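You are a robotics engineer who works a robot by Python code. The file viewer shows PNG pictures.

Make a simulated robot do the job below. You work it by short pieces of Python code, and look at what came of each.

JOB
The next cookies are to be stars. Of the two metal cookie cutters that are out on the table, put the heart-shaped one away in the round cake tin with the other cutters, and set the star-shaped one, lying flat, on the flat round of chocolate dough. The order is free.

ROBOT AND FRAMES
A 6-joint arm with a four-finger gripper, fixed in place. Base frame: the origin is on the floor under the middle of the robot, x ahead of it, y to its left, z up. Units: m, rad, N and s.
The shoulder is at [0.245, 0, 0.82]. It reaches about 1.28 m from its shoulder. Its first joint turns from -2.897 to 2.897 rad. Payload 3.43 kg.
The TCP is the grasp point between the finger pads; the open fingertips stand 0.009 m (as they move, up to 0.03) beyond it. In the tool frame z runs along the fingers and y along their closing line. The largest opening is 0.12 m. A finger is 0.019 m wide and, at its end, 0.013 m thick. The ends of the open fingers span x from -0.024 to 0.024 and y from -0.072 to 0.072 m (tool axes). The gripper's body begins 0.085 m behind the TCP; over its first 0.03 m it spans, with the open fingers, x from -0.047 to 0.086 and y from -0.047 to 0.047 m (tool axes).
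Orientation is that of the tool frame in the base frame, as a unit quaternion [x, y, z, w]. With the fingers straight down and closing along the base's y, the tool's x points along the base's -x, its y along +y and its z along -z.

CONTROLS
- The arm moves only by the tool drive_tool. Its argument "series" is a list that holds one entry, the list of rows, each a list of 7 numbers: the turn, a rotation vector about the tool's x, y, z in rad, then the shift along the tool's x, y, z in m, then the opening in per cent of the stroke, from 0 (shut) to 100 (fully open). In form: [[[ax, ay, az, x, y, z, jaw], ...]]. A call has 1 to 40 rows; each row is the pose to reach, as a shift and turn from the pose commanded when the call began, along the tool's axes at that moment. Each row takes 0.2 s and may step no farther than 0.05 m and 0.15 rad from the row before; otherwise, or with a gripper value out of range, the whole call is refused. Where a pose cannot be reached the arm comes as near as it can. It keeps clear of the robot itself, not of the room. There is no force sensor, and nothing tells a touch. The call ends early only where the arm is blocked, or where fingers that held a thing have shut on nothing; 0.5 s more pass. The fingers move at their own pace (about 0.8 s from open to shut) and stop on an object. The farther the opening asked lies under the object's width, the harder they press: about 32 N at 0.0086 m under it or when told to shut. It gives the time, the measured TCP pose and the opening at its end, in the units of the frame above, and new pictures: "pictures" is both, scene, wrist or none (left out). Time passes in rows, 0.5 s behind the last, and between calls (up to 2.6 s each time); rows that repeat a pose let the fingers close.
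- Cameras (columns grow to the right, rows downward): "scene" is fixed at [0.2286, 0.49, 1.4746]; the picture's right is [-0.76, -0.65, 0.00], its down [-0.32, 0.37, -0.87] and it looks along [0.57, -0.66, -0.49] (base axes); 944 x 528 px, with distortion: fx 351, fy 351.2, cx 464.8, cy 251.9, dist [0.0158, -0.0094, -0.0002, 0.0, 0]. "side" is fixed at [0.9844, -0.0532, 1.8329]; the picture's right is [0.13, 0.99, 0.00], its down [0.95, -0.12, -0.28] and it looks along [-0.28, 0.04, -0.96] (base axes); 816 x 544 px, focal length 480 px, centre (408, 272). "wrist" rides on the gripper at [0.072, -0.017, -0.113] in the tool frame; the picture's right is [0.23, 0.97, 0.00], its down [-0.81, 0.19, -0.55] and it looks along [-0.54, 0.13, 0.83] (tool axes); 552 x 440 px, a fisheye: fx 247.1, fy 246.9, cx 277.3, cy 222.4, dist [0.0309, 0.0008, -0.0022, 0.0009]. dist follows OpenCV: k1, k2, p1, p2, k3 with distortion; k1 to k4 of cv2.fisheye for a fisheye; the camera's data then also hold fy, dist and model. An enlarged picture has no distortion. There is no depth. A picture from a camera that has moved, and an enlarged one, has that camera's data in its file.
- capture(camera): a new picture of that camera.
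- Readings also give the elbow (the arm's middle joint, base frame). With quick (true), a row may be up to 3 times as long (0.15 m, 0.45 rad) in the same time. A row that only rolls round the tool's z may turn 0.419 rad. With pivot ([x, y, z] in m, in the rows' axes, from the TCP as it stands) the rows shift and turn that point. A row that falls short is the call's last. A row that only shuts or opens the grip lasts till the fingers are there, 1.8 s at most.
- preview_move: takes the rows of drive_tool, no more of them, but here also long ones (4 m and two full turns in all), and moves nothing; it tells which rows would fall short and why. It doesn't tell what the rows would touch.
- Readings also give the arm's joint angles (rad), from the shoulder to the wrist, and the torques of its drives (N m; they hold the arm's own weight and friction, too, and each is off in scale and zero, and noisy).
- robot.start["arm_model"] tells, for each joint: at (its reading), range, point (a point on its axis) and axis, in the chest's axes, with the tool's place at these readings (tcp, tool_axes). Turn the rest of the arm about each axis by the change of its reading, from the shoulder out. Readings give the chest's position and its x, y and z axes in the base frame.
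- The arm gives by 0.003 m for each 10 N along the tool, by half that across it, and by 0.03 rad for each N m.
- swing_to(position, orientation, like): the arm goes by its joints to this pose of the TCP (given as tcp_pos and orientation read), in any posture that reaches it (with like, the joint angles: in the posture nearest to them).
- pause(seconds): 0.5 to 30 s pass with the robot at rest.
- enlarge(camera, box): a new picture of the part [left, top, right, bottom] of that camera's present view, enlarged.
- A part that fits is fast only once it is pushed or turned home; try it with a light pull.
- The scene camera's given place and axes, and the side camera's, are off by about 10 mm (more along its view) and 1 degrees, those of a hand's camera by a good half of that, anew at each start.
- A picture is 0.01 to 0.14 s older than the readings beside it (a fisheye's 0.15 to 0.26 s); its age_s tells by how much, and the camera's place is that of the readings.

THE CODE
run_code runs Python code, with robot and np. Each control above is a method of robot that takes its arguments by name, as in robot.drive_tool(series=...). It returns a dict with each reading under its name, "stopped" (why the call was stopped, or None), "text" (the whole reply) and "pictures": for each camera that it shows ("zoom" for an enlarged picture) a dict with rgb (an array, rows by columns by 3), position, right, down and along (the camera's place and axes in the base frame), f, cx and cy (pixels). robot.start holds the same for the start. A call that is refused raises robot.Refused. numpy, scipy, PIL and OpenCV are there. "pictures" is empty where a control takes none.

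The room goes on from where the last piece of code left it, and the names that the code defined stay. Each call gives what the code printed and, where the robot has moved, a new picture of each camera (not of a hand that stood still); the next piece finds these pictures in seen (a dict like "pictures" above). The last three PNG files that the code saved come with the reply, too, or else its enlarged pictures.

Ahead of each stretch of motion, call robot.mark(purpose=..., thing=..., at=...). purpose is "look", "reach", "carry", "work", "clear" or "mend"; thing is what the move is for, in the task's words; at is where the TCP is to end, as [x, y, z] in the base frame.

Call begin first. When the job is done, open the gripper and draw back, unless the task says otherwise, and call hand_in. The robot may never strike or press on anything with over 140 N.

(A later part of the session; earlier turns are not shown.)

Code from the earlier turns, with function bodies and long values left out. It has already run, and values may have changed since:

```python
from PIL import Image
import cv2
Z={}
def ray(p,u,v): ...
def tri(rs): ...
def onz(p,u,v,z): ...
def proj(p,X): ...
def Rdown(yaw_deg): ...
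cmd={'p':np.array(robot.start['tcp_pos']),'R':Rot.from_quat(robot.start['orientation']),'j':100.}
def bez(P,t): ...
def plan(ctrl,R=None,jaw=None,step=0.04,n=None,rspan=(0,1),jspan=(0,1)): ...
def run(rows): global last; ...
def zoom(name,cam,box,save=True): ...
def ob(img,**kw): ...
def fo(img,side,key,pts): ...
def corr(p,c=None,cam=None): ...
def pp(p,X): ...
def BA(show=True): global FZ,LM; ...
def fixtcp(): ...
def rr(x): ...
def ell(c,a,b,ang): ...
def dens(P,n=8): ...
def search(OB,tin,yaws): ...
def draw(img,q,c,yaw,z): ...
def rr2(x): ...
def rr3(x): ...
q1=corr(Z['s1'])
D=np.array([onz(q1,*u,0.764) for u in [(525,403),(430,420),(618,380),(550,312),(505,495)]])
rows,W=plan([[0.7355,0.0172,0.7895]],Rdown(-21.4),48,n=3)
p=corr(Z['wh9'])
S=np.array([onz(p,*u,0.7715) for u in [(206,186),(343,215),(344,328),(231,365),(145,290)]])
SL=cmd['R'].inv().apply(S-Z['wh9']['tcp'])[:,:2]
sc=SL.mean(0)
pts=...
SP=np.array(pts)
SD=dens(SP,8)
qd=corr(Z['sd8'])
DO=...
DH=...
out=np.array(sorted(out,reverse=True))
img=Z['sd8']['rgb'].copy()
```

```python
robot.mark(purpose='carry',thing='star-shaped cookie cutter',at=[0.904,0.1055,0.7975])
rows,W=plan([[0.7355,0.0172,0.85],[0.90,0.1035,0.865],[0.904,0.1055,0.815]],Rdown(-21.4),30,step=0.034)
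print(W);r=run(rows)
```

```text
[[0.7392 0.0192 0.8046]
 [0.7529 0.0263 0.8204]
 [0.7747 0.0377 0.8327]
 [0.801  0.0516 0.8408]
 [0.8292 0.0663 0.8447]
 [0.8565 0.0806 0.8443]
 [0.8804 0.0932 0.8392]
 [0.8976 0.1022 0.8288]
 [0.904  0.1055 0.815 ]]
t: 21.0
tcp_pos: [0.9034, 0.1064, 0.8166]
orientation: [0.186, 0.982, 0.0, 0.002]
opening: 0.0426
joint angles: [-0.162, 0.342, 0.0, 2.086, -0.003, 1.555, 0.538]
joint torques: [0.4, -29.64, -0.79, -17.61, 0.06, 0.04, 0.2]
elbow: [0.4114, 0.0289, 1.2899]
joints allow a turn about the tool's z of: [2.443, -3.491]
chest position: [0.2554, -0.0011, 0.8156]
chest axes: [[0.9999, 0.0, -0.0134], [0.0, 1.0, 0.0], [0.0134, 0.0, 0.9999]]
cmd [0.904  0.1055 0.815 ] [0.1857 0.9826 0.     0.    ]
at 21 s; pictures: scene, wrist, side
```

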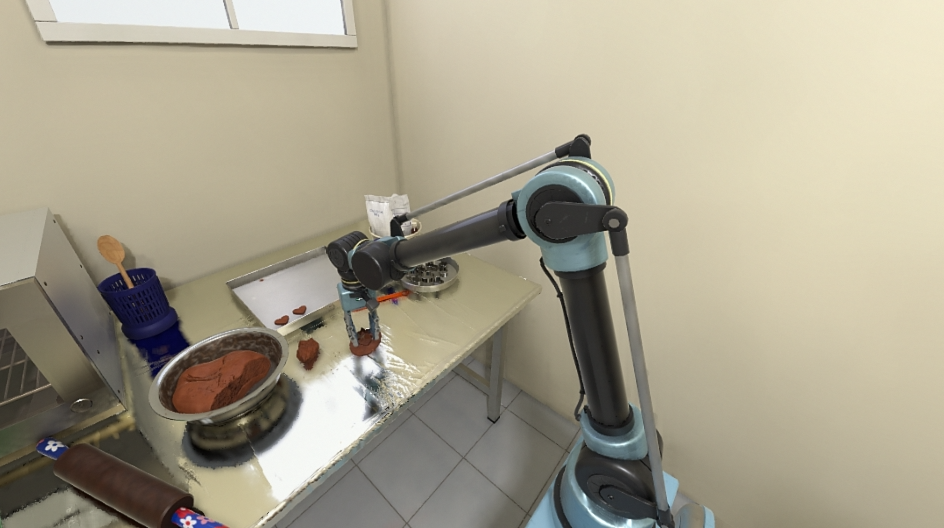

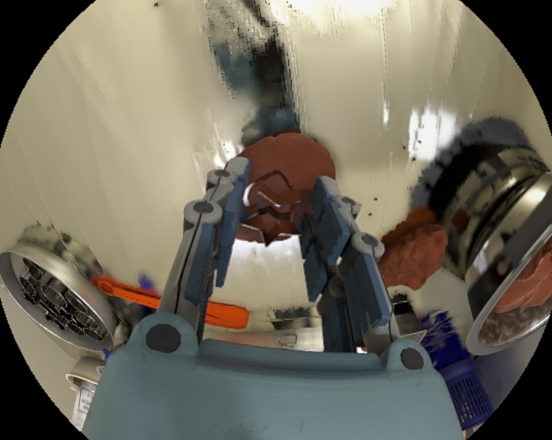

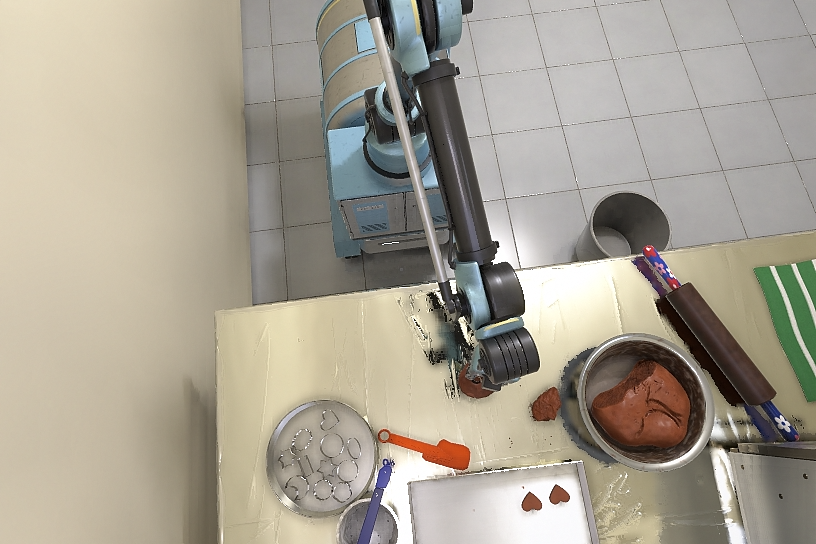

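```python
zoom('wh10','wrist',[200,140,360,300]);zoom('cg10','scene',[330,300,410,370]);zoom('sg10','side',[435,335,535,420])
```

```text
wh10 (552, 552, 3) 795.5 266.0 284.7
cg10 (523, 944, 3) 2627.9 1180.0 -359.0
sg10 (544, 816, 3) 3069.2 -84.8 -403.2
at 21 s; pictures: wh10.png, cg10.png, sg10.png
```

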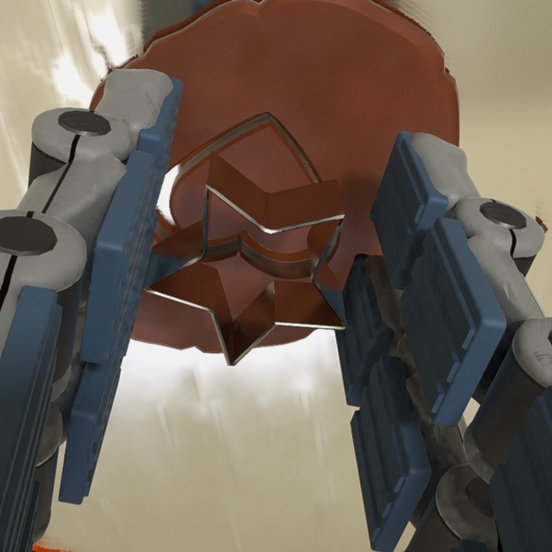

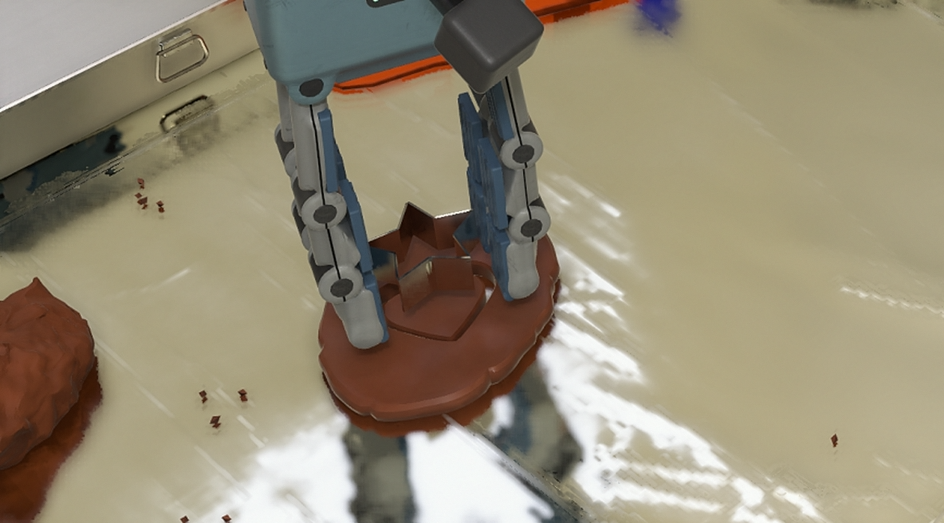

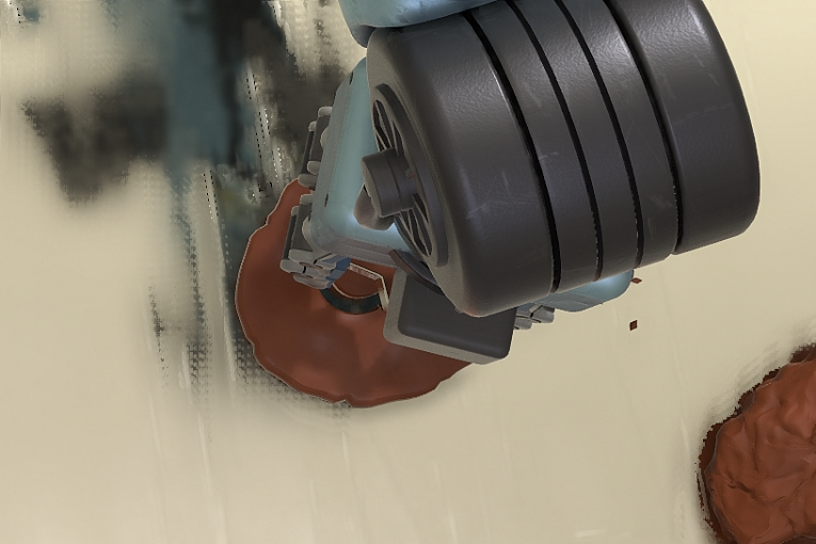

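```python
a,b=corr(Z['wh10']),corr(Z['cg10'])
for n,u,v in [('t0',(206,186),(470,258)),('t1',(343,215),(399,280)),('t3',(231,365),(408,202)),('t0foot',(211,150),(473,291)),('dtip',(270,112),(452,342))]:
    print(n,tri([ray(a,*u),ray(b,*v)]))
x=tri([ray(a,206,186),ray(b,470,258)])[0]
for h in [0.014,0.015,0.016,0.017]: print(h,pp(a,x-[0,0,h])-pp(a,x))
```

```text
t0 (array([0.8921, 0.0974, 0.7963]), [0.0008405399877754905, 0.0008405399877752909])
t1 (array([0.9015, 0.1219, 0.7968]), [0.0005551698642795115, 0.0005551698642797613])
t3 (array([0.9355, 0.0946, 0.7958]), [0.00046721624313964444, 0.0004672162431393335])
t0foot (array([0.8921, 0.098 , 0.7806]), [0.0012376308777041815, 0.0012376308777042638])
dtip (array([0.892 , 0.1101, 0.7639]), [0.0010277548466330277, 0.0010277548466327922])
0.014 [  3.4961 -31.0679]
0.015 [  3.7264 -33.1147]
0.016 [  3.9544 -35.1403]
0.017 [  4.18   -37.1452]
at 21 s; pictures: none, as the robot has not moved
```

```python
robot.mark(purpose='carry',thing='star-shaped cookie cutter',at=[0.9037,0.1055,0.7982])
rows,W=plan([[0.9037,0.1055,0.7982]],n=3)
r=run(rows)
zoom('wh11','wrist',[200,140,360,300]);zoom('cg11','scene',[335,315,400,365])
```

```text
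t: 22.0
tcp_pos: [0.9037, 0.106, 0.7989]
orientation: [0.186, 0.982, 0.0, 0.002]
opening: 0.0426
joint angles: [-0.162, 0.363, 0.0, 2.122, -0.003, 1.555, 0.538]
joint torques: [0.38, -30.3, -1.26, -17.11, 0.03, 0.07, 0.18]
elbow: [0.4214, 0.0282, 1.2853]
joints allow a turn about the tool's z of: [2.443, -3.491]
chest position: [0.2555, -0.0011, 0.8156]
chest axes: [[0.9999, 0.0, -0.0134], [0.0, 1.0, 0.0], [0.0134, 0.0, 0.9999]]
cmd [0.9037 0.1055 0.7982] [0.1857 0.9826 0.     0.    ]
wh11 (552, 552, 3) 795.5 266.0 284.7
cg11 (523, 944, 3) 3681.8 1490.4 -660.5
at 22 s; pictures: scene, wrist, side, wh11.png, cg11.png
```

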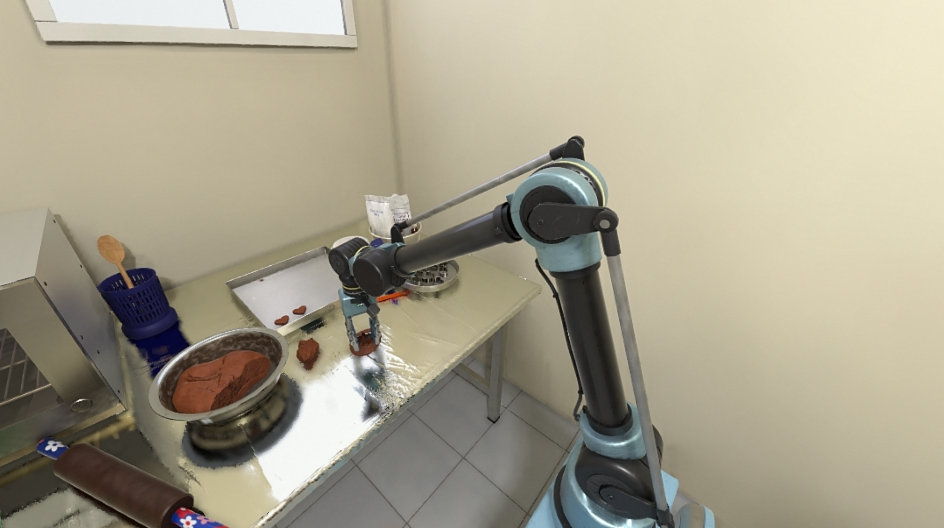

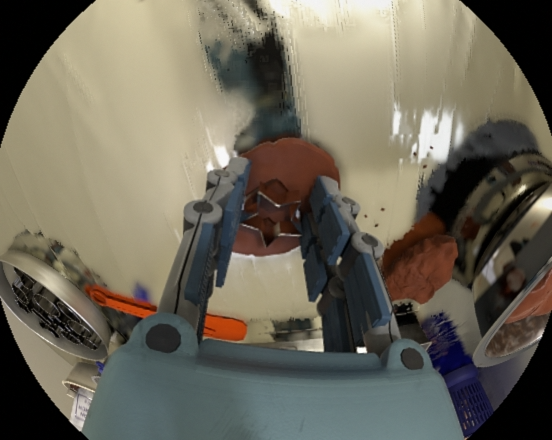

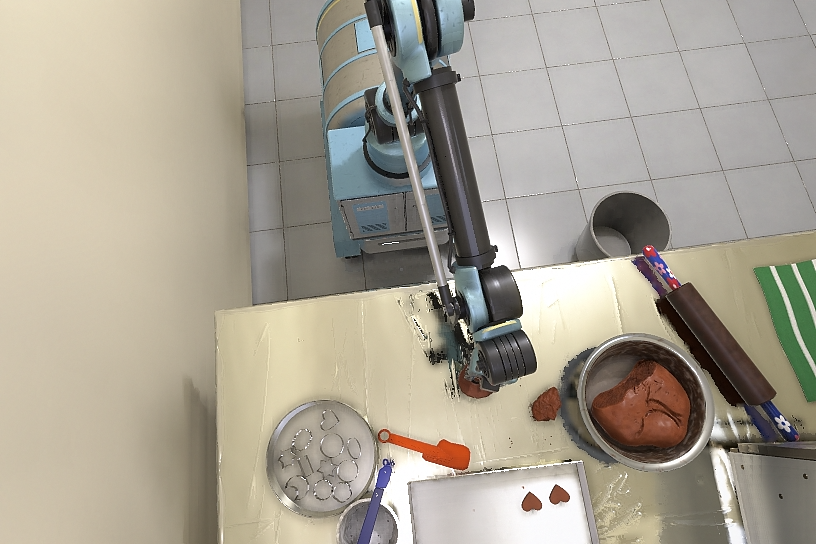

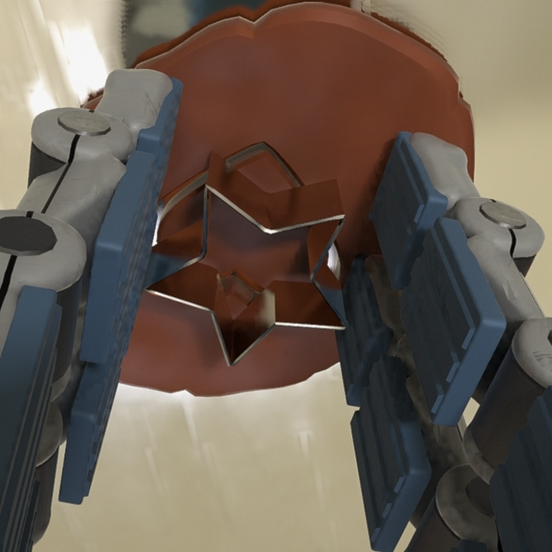

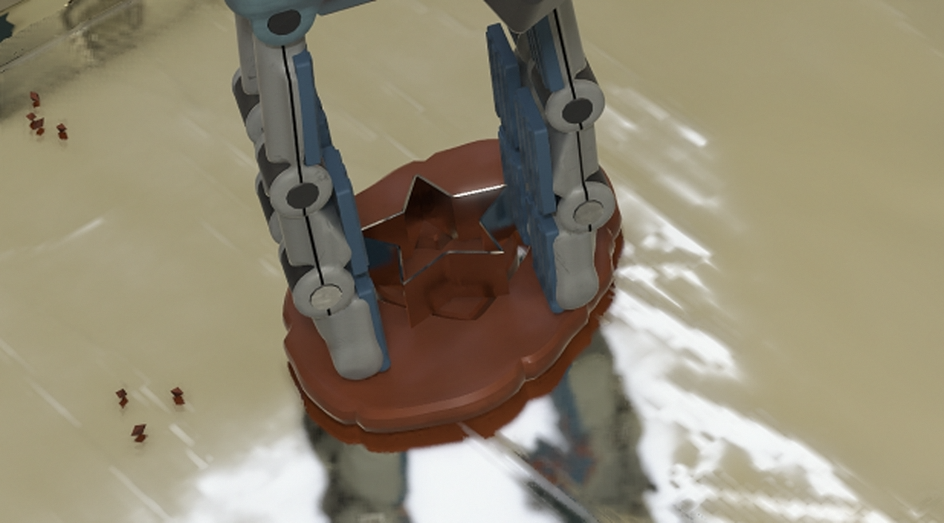

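```python
robot.mark(purpose='clear',thing='star-shaped cookie cutter',at=[0.81,0.09,0.94])
cmd['j']=52.
rows,W=plan([[0.9037,0.1055,0.87],[0.9037,0.1055,0.91],[0.81,0.09,0.94]],jaw=100,step=0.04,jspan=(0.15,1))
print(W)
r=run([[0,0,0,0,0,0,52.]]+rows)
```

```text
[[0.9036 0.1055 0.8165]
 [0.9025 0.1053 0.8433]
 [0.8961 0.1042 0.8753]
 [0.8776 0.1012 0.9043]
 [0.8513 0.0968 0.9231]
 [0.8271 0.0928 0.934 ]
 [0.81   0.09   0.94  ]]
t: 24.4
tcp_pos: [0.8092, 0.093, 0.9407]
orientation: [0.186, 0.982, 0.0, 0.001]
opening: 0.1196
joint angles: [-0.168, 0.065, 0.0, 1.852, -0.003, 1.557, 0.543]
joint torques: [-0.12, -20.15, -0.79, -18.8, -0.02, 0.15, 0.22]
elbow: [0.2732, 0.006, 1.3147]
joints allow a turn about the tool's z of: [2.443, -3.491]
chest position: [0.2554, -0.0011, 0.8157]
chest axes: [[0.9999, 0.0, -0.0132], [0.0, 1.0, 0.0], [0.0132, 0.0, 0.9999]]
cmd [0.81 0.09 0.94] [0.1857 0.9826 0.     0.    ]
at 24 s; pictures: scene, wrist, side
```

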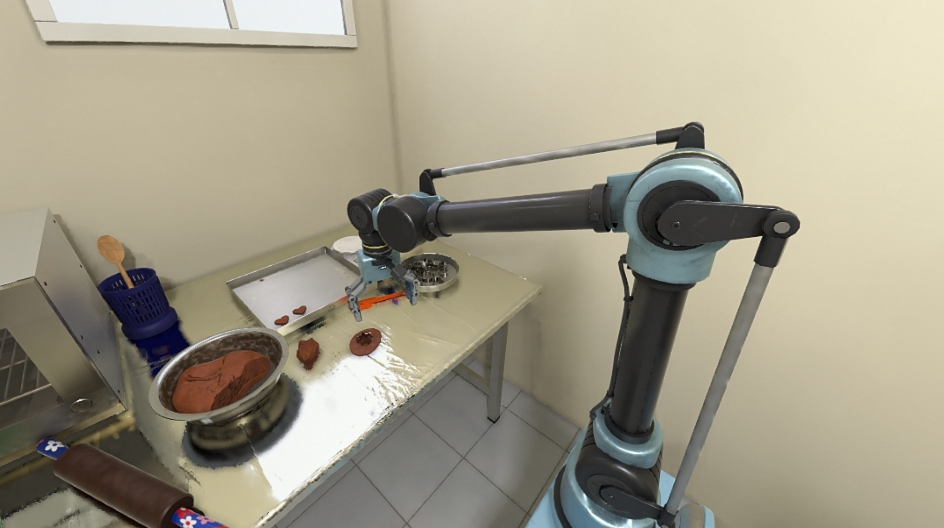

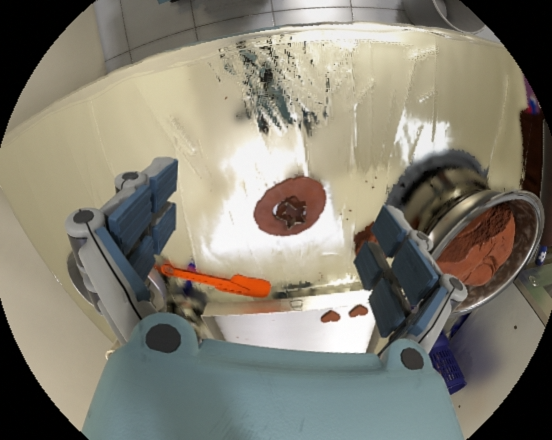

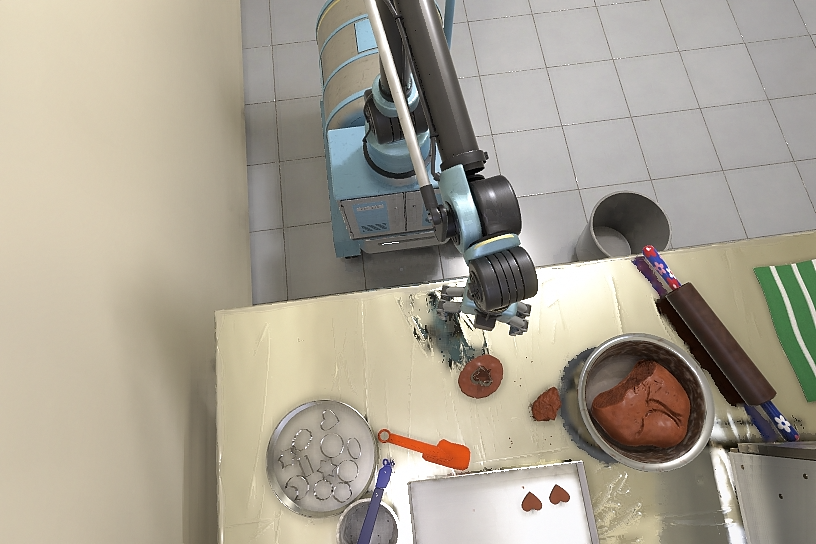

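```python
zoom('w12','wrist',[205,180,315,290]);zoom('c12','scene',[340,320,395,362]);zoom('s12','side',[245,330,525,530])
```

```text
w12 (552, 552, 3) 1185.0 364.8 210.8
c12 (523, 944, 3) 4379.8 1683.6 -847.9
s12 (544, 816, 3) 1304.4 470.6 -157.8
at 24 s; pictures: w12.png, c12.png, s12.png
```

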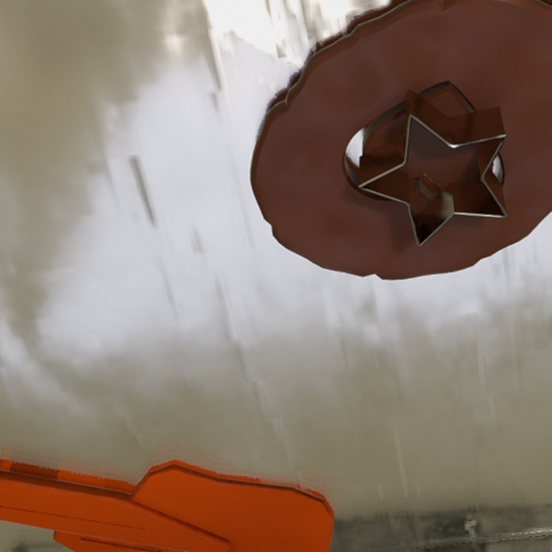

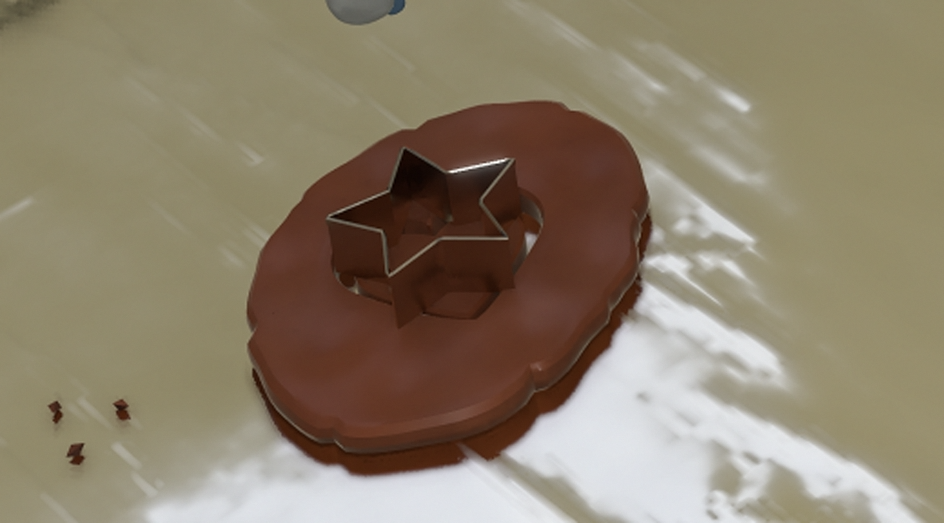

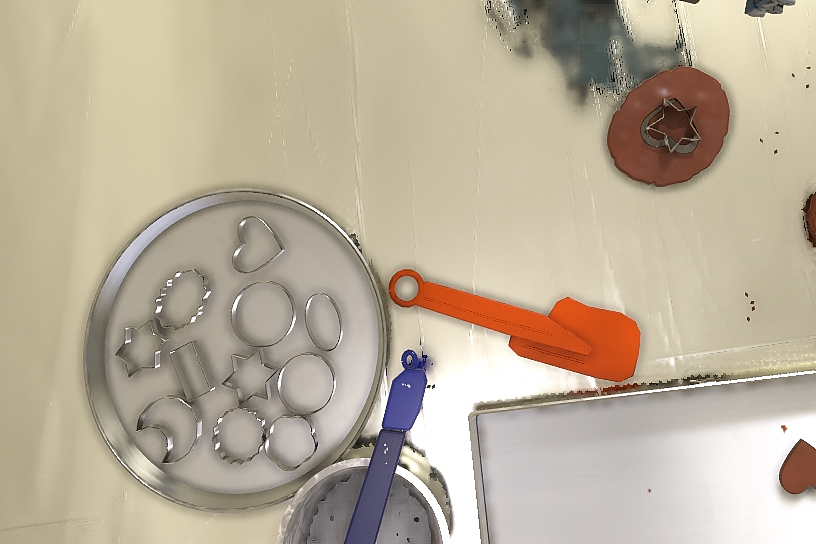

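```python
a,b=corr(Z['w12']),corr(Z['c12'])
P=np.array([tri([ray(a,*u),ray(b,*v)])[0] for u,v in zip([(410,115),(506,135),(506,216),(419,245),(359,187)],[(508,238),(388,275),(327,218),(404,148),(514,158)])])
c=np.linalg.lstsq(np.c_[P[:,:2]-P[:,:2].mean(0),np.ones(5)],P[:,2],rcond=None)[0]
print(P,P.mean(0),'tilt',np.degrees(np.hypot(*c[:2])))
```

```text
[[0.8866 0.0984 0.7819]
 [0.8968 0.1227 0.7815]
 [0.9237 0.1206 0.7797]
 [0.9304 0.0955 0.7792]
 [0.907  0.0819 0.7816]] [0.9089 0.1038 0.7808] tilt 3.759829633916054
at 24 s; pictures: none, as the robot has not moved
```

```python
zoom('s13','side',[445,345,515,410]);zoom('w13','wrist',[245,165,335,255])
```

```text
s13 (544, 816, 3) 4013.5 -194.6 -611.0
w13 (552, 552, 3) 1470.9 196.6 353.2
at 24 s; pictures: s13.png, w13.png
```

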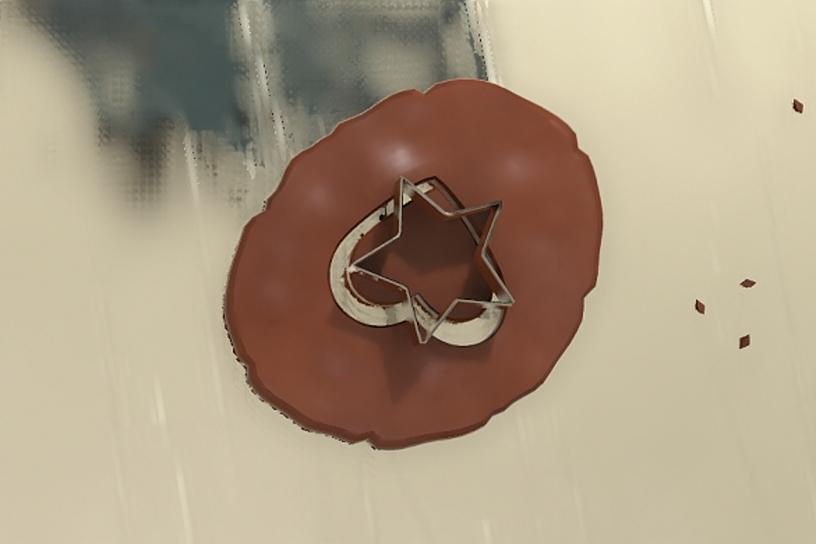

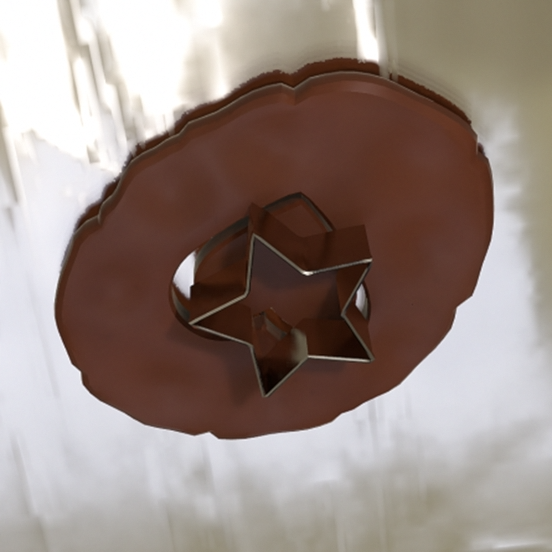

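```python
s=corr(Z['s13'])
P=np.array([tri([ray(a,*u),ray(b,*v),ray(s,*w)])[0] for u,v,w in zip([(410,115),(506,135),(506,216),(419,245),(359,187)],[(508,238),(388,275),(327,218),(404,148),(514,158)],[(402,176),(502,201),(515,304),(422,345),(352,265)])])
c=np.linalg.lstsq(np.c_[P[:,:2]-P[:,:2].mean(0),np.ones(5)],P[:,2],rcond=None)[0]
print(P,P.mean(0),'tilt',np.degrees(np.hypot(*c[:2])))
```

```text
[[0.8908 0.0977 0.7773]
 [0.9006 0.1223 0.7774]
 [0.927  0.1206 0.7766]
 [0.9339 0.0952 0.7758]
 [0.9115 0.081  0.7767]] [0.9128 0.1034 0.7768] tilt 1.9838574296751434
at 24 s; pictures: none, as the robot has not moved
```

Request:
hand_in()

```text
Handed in.
```

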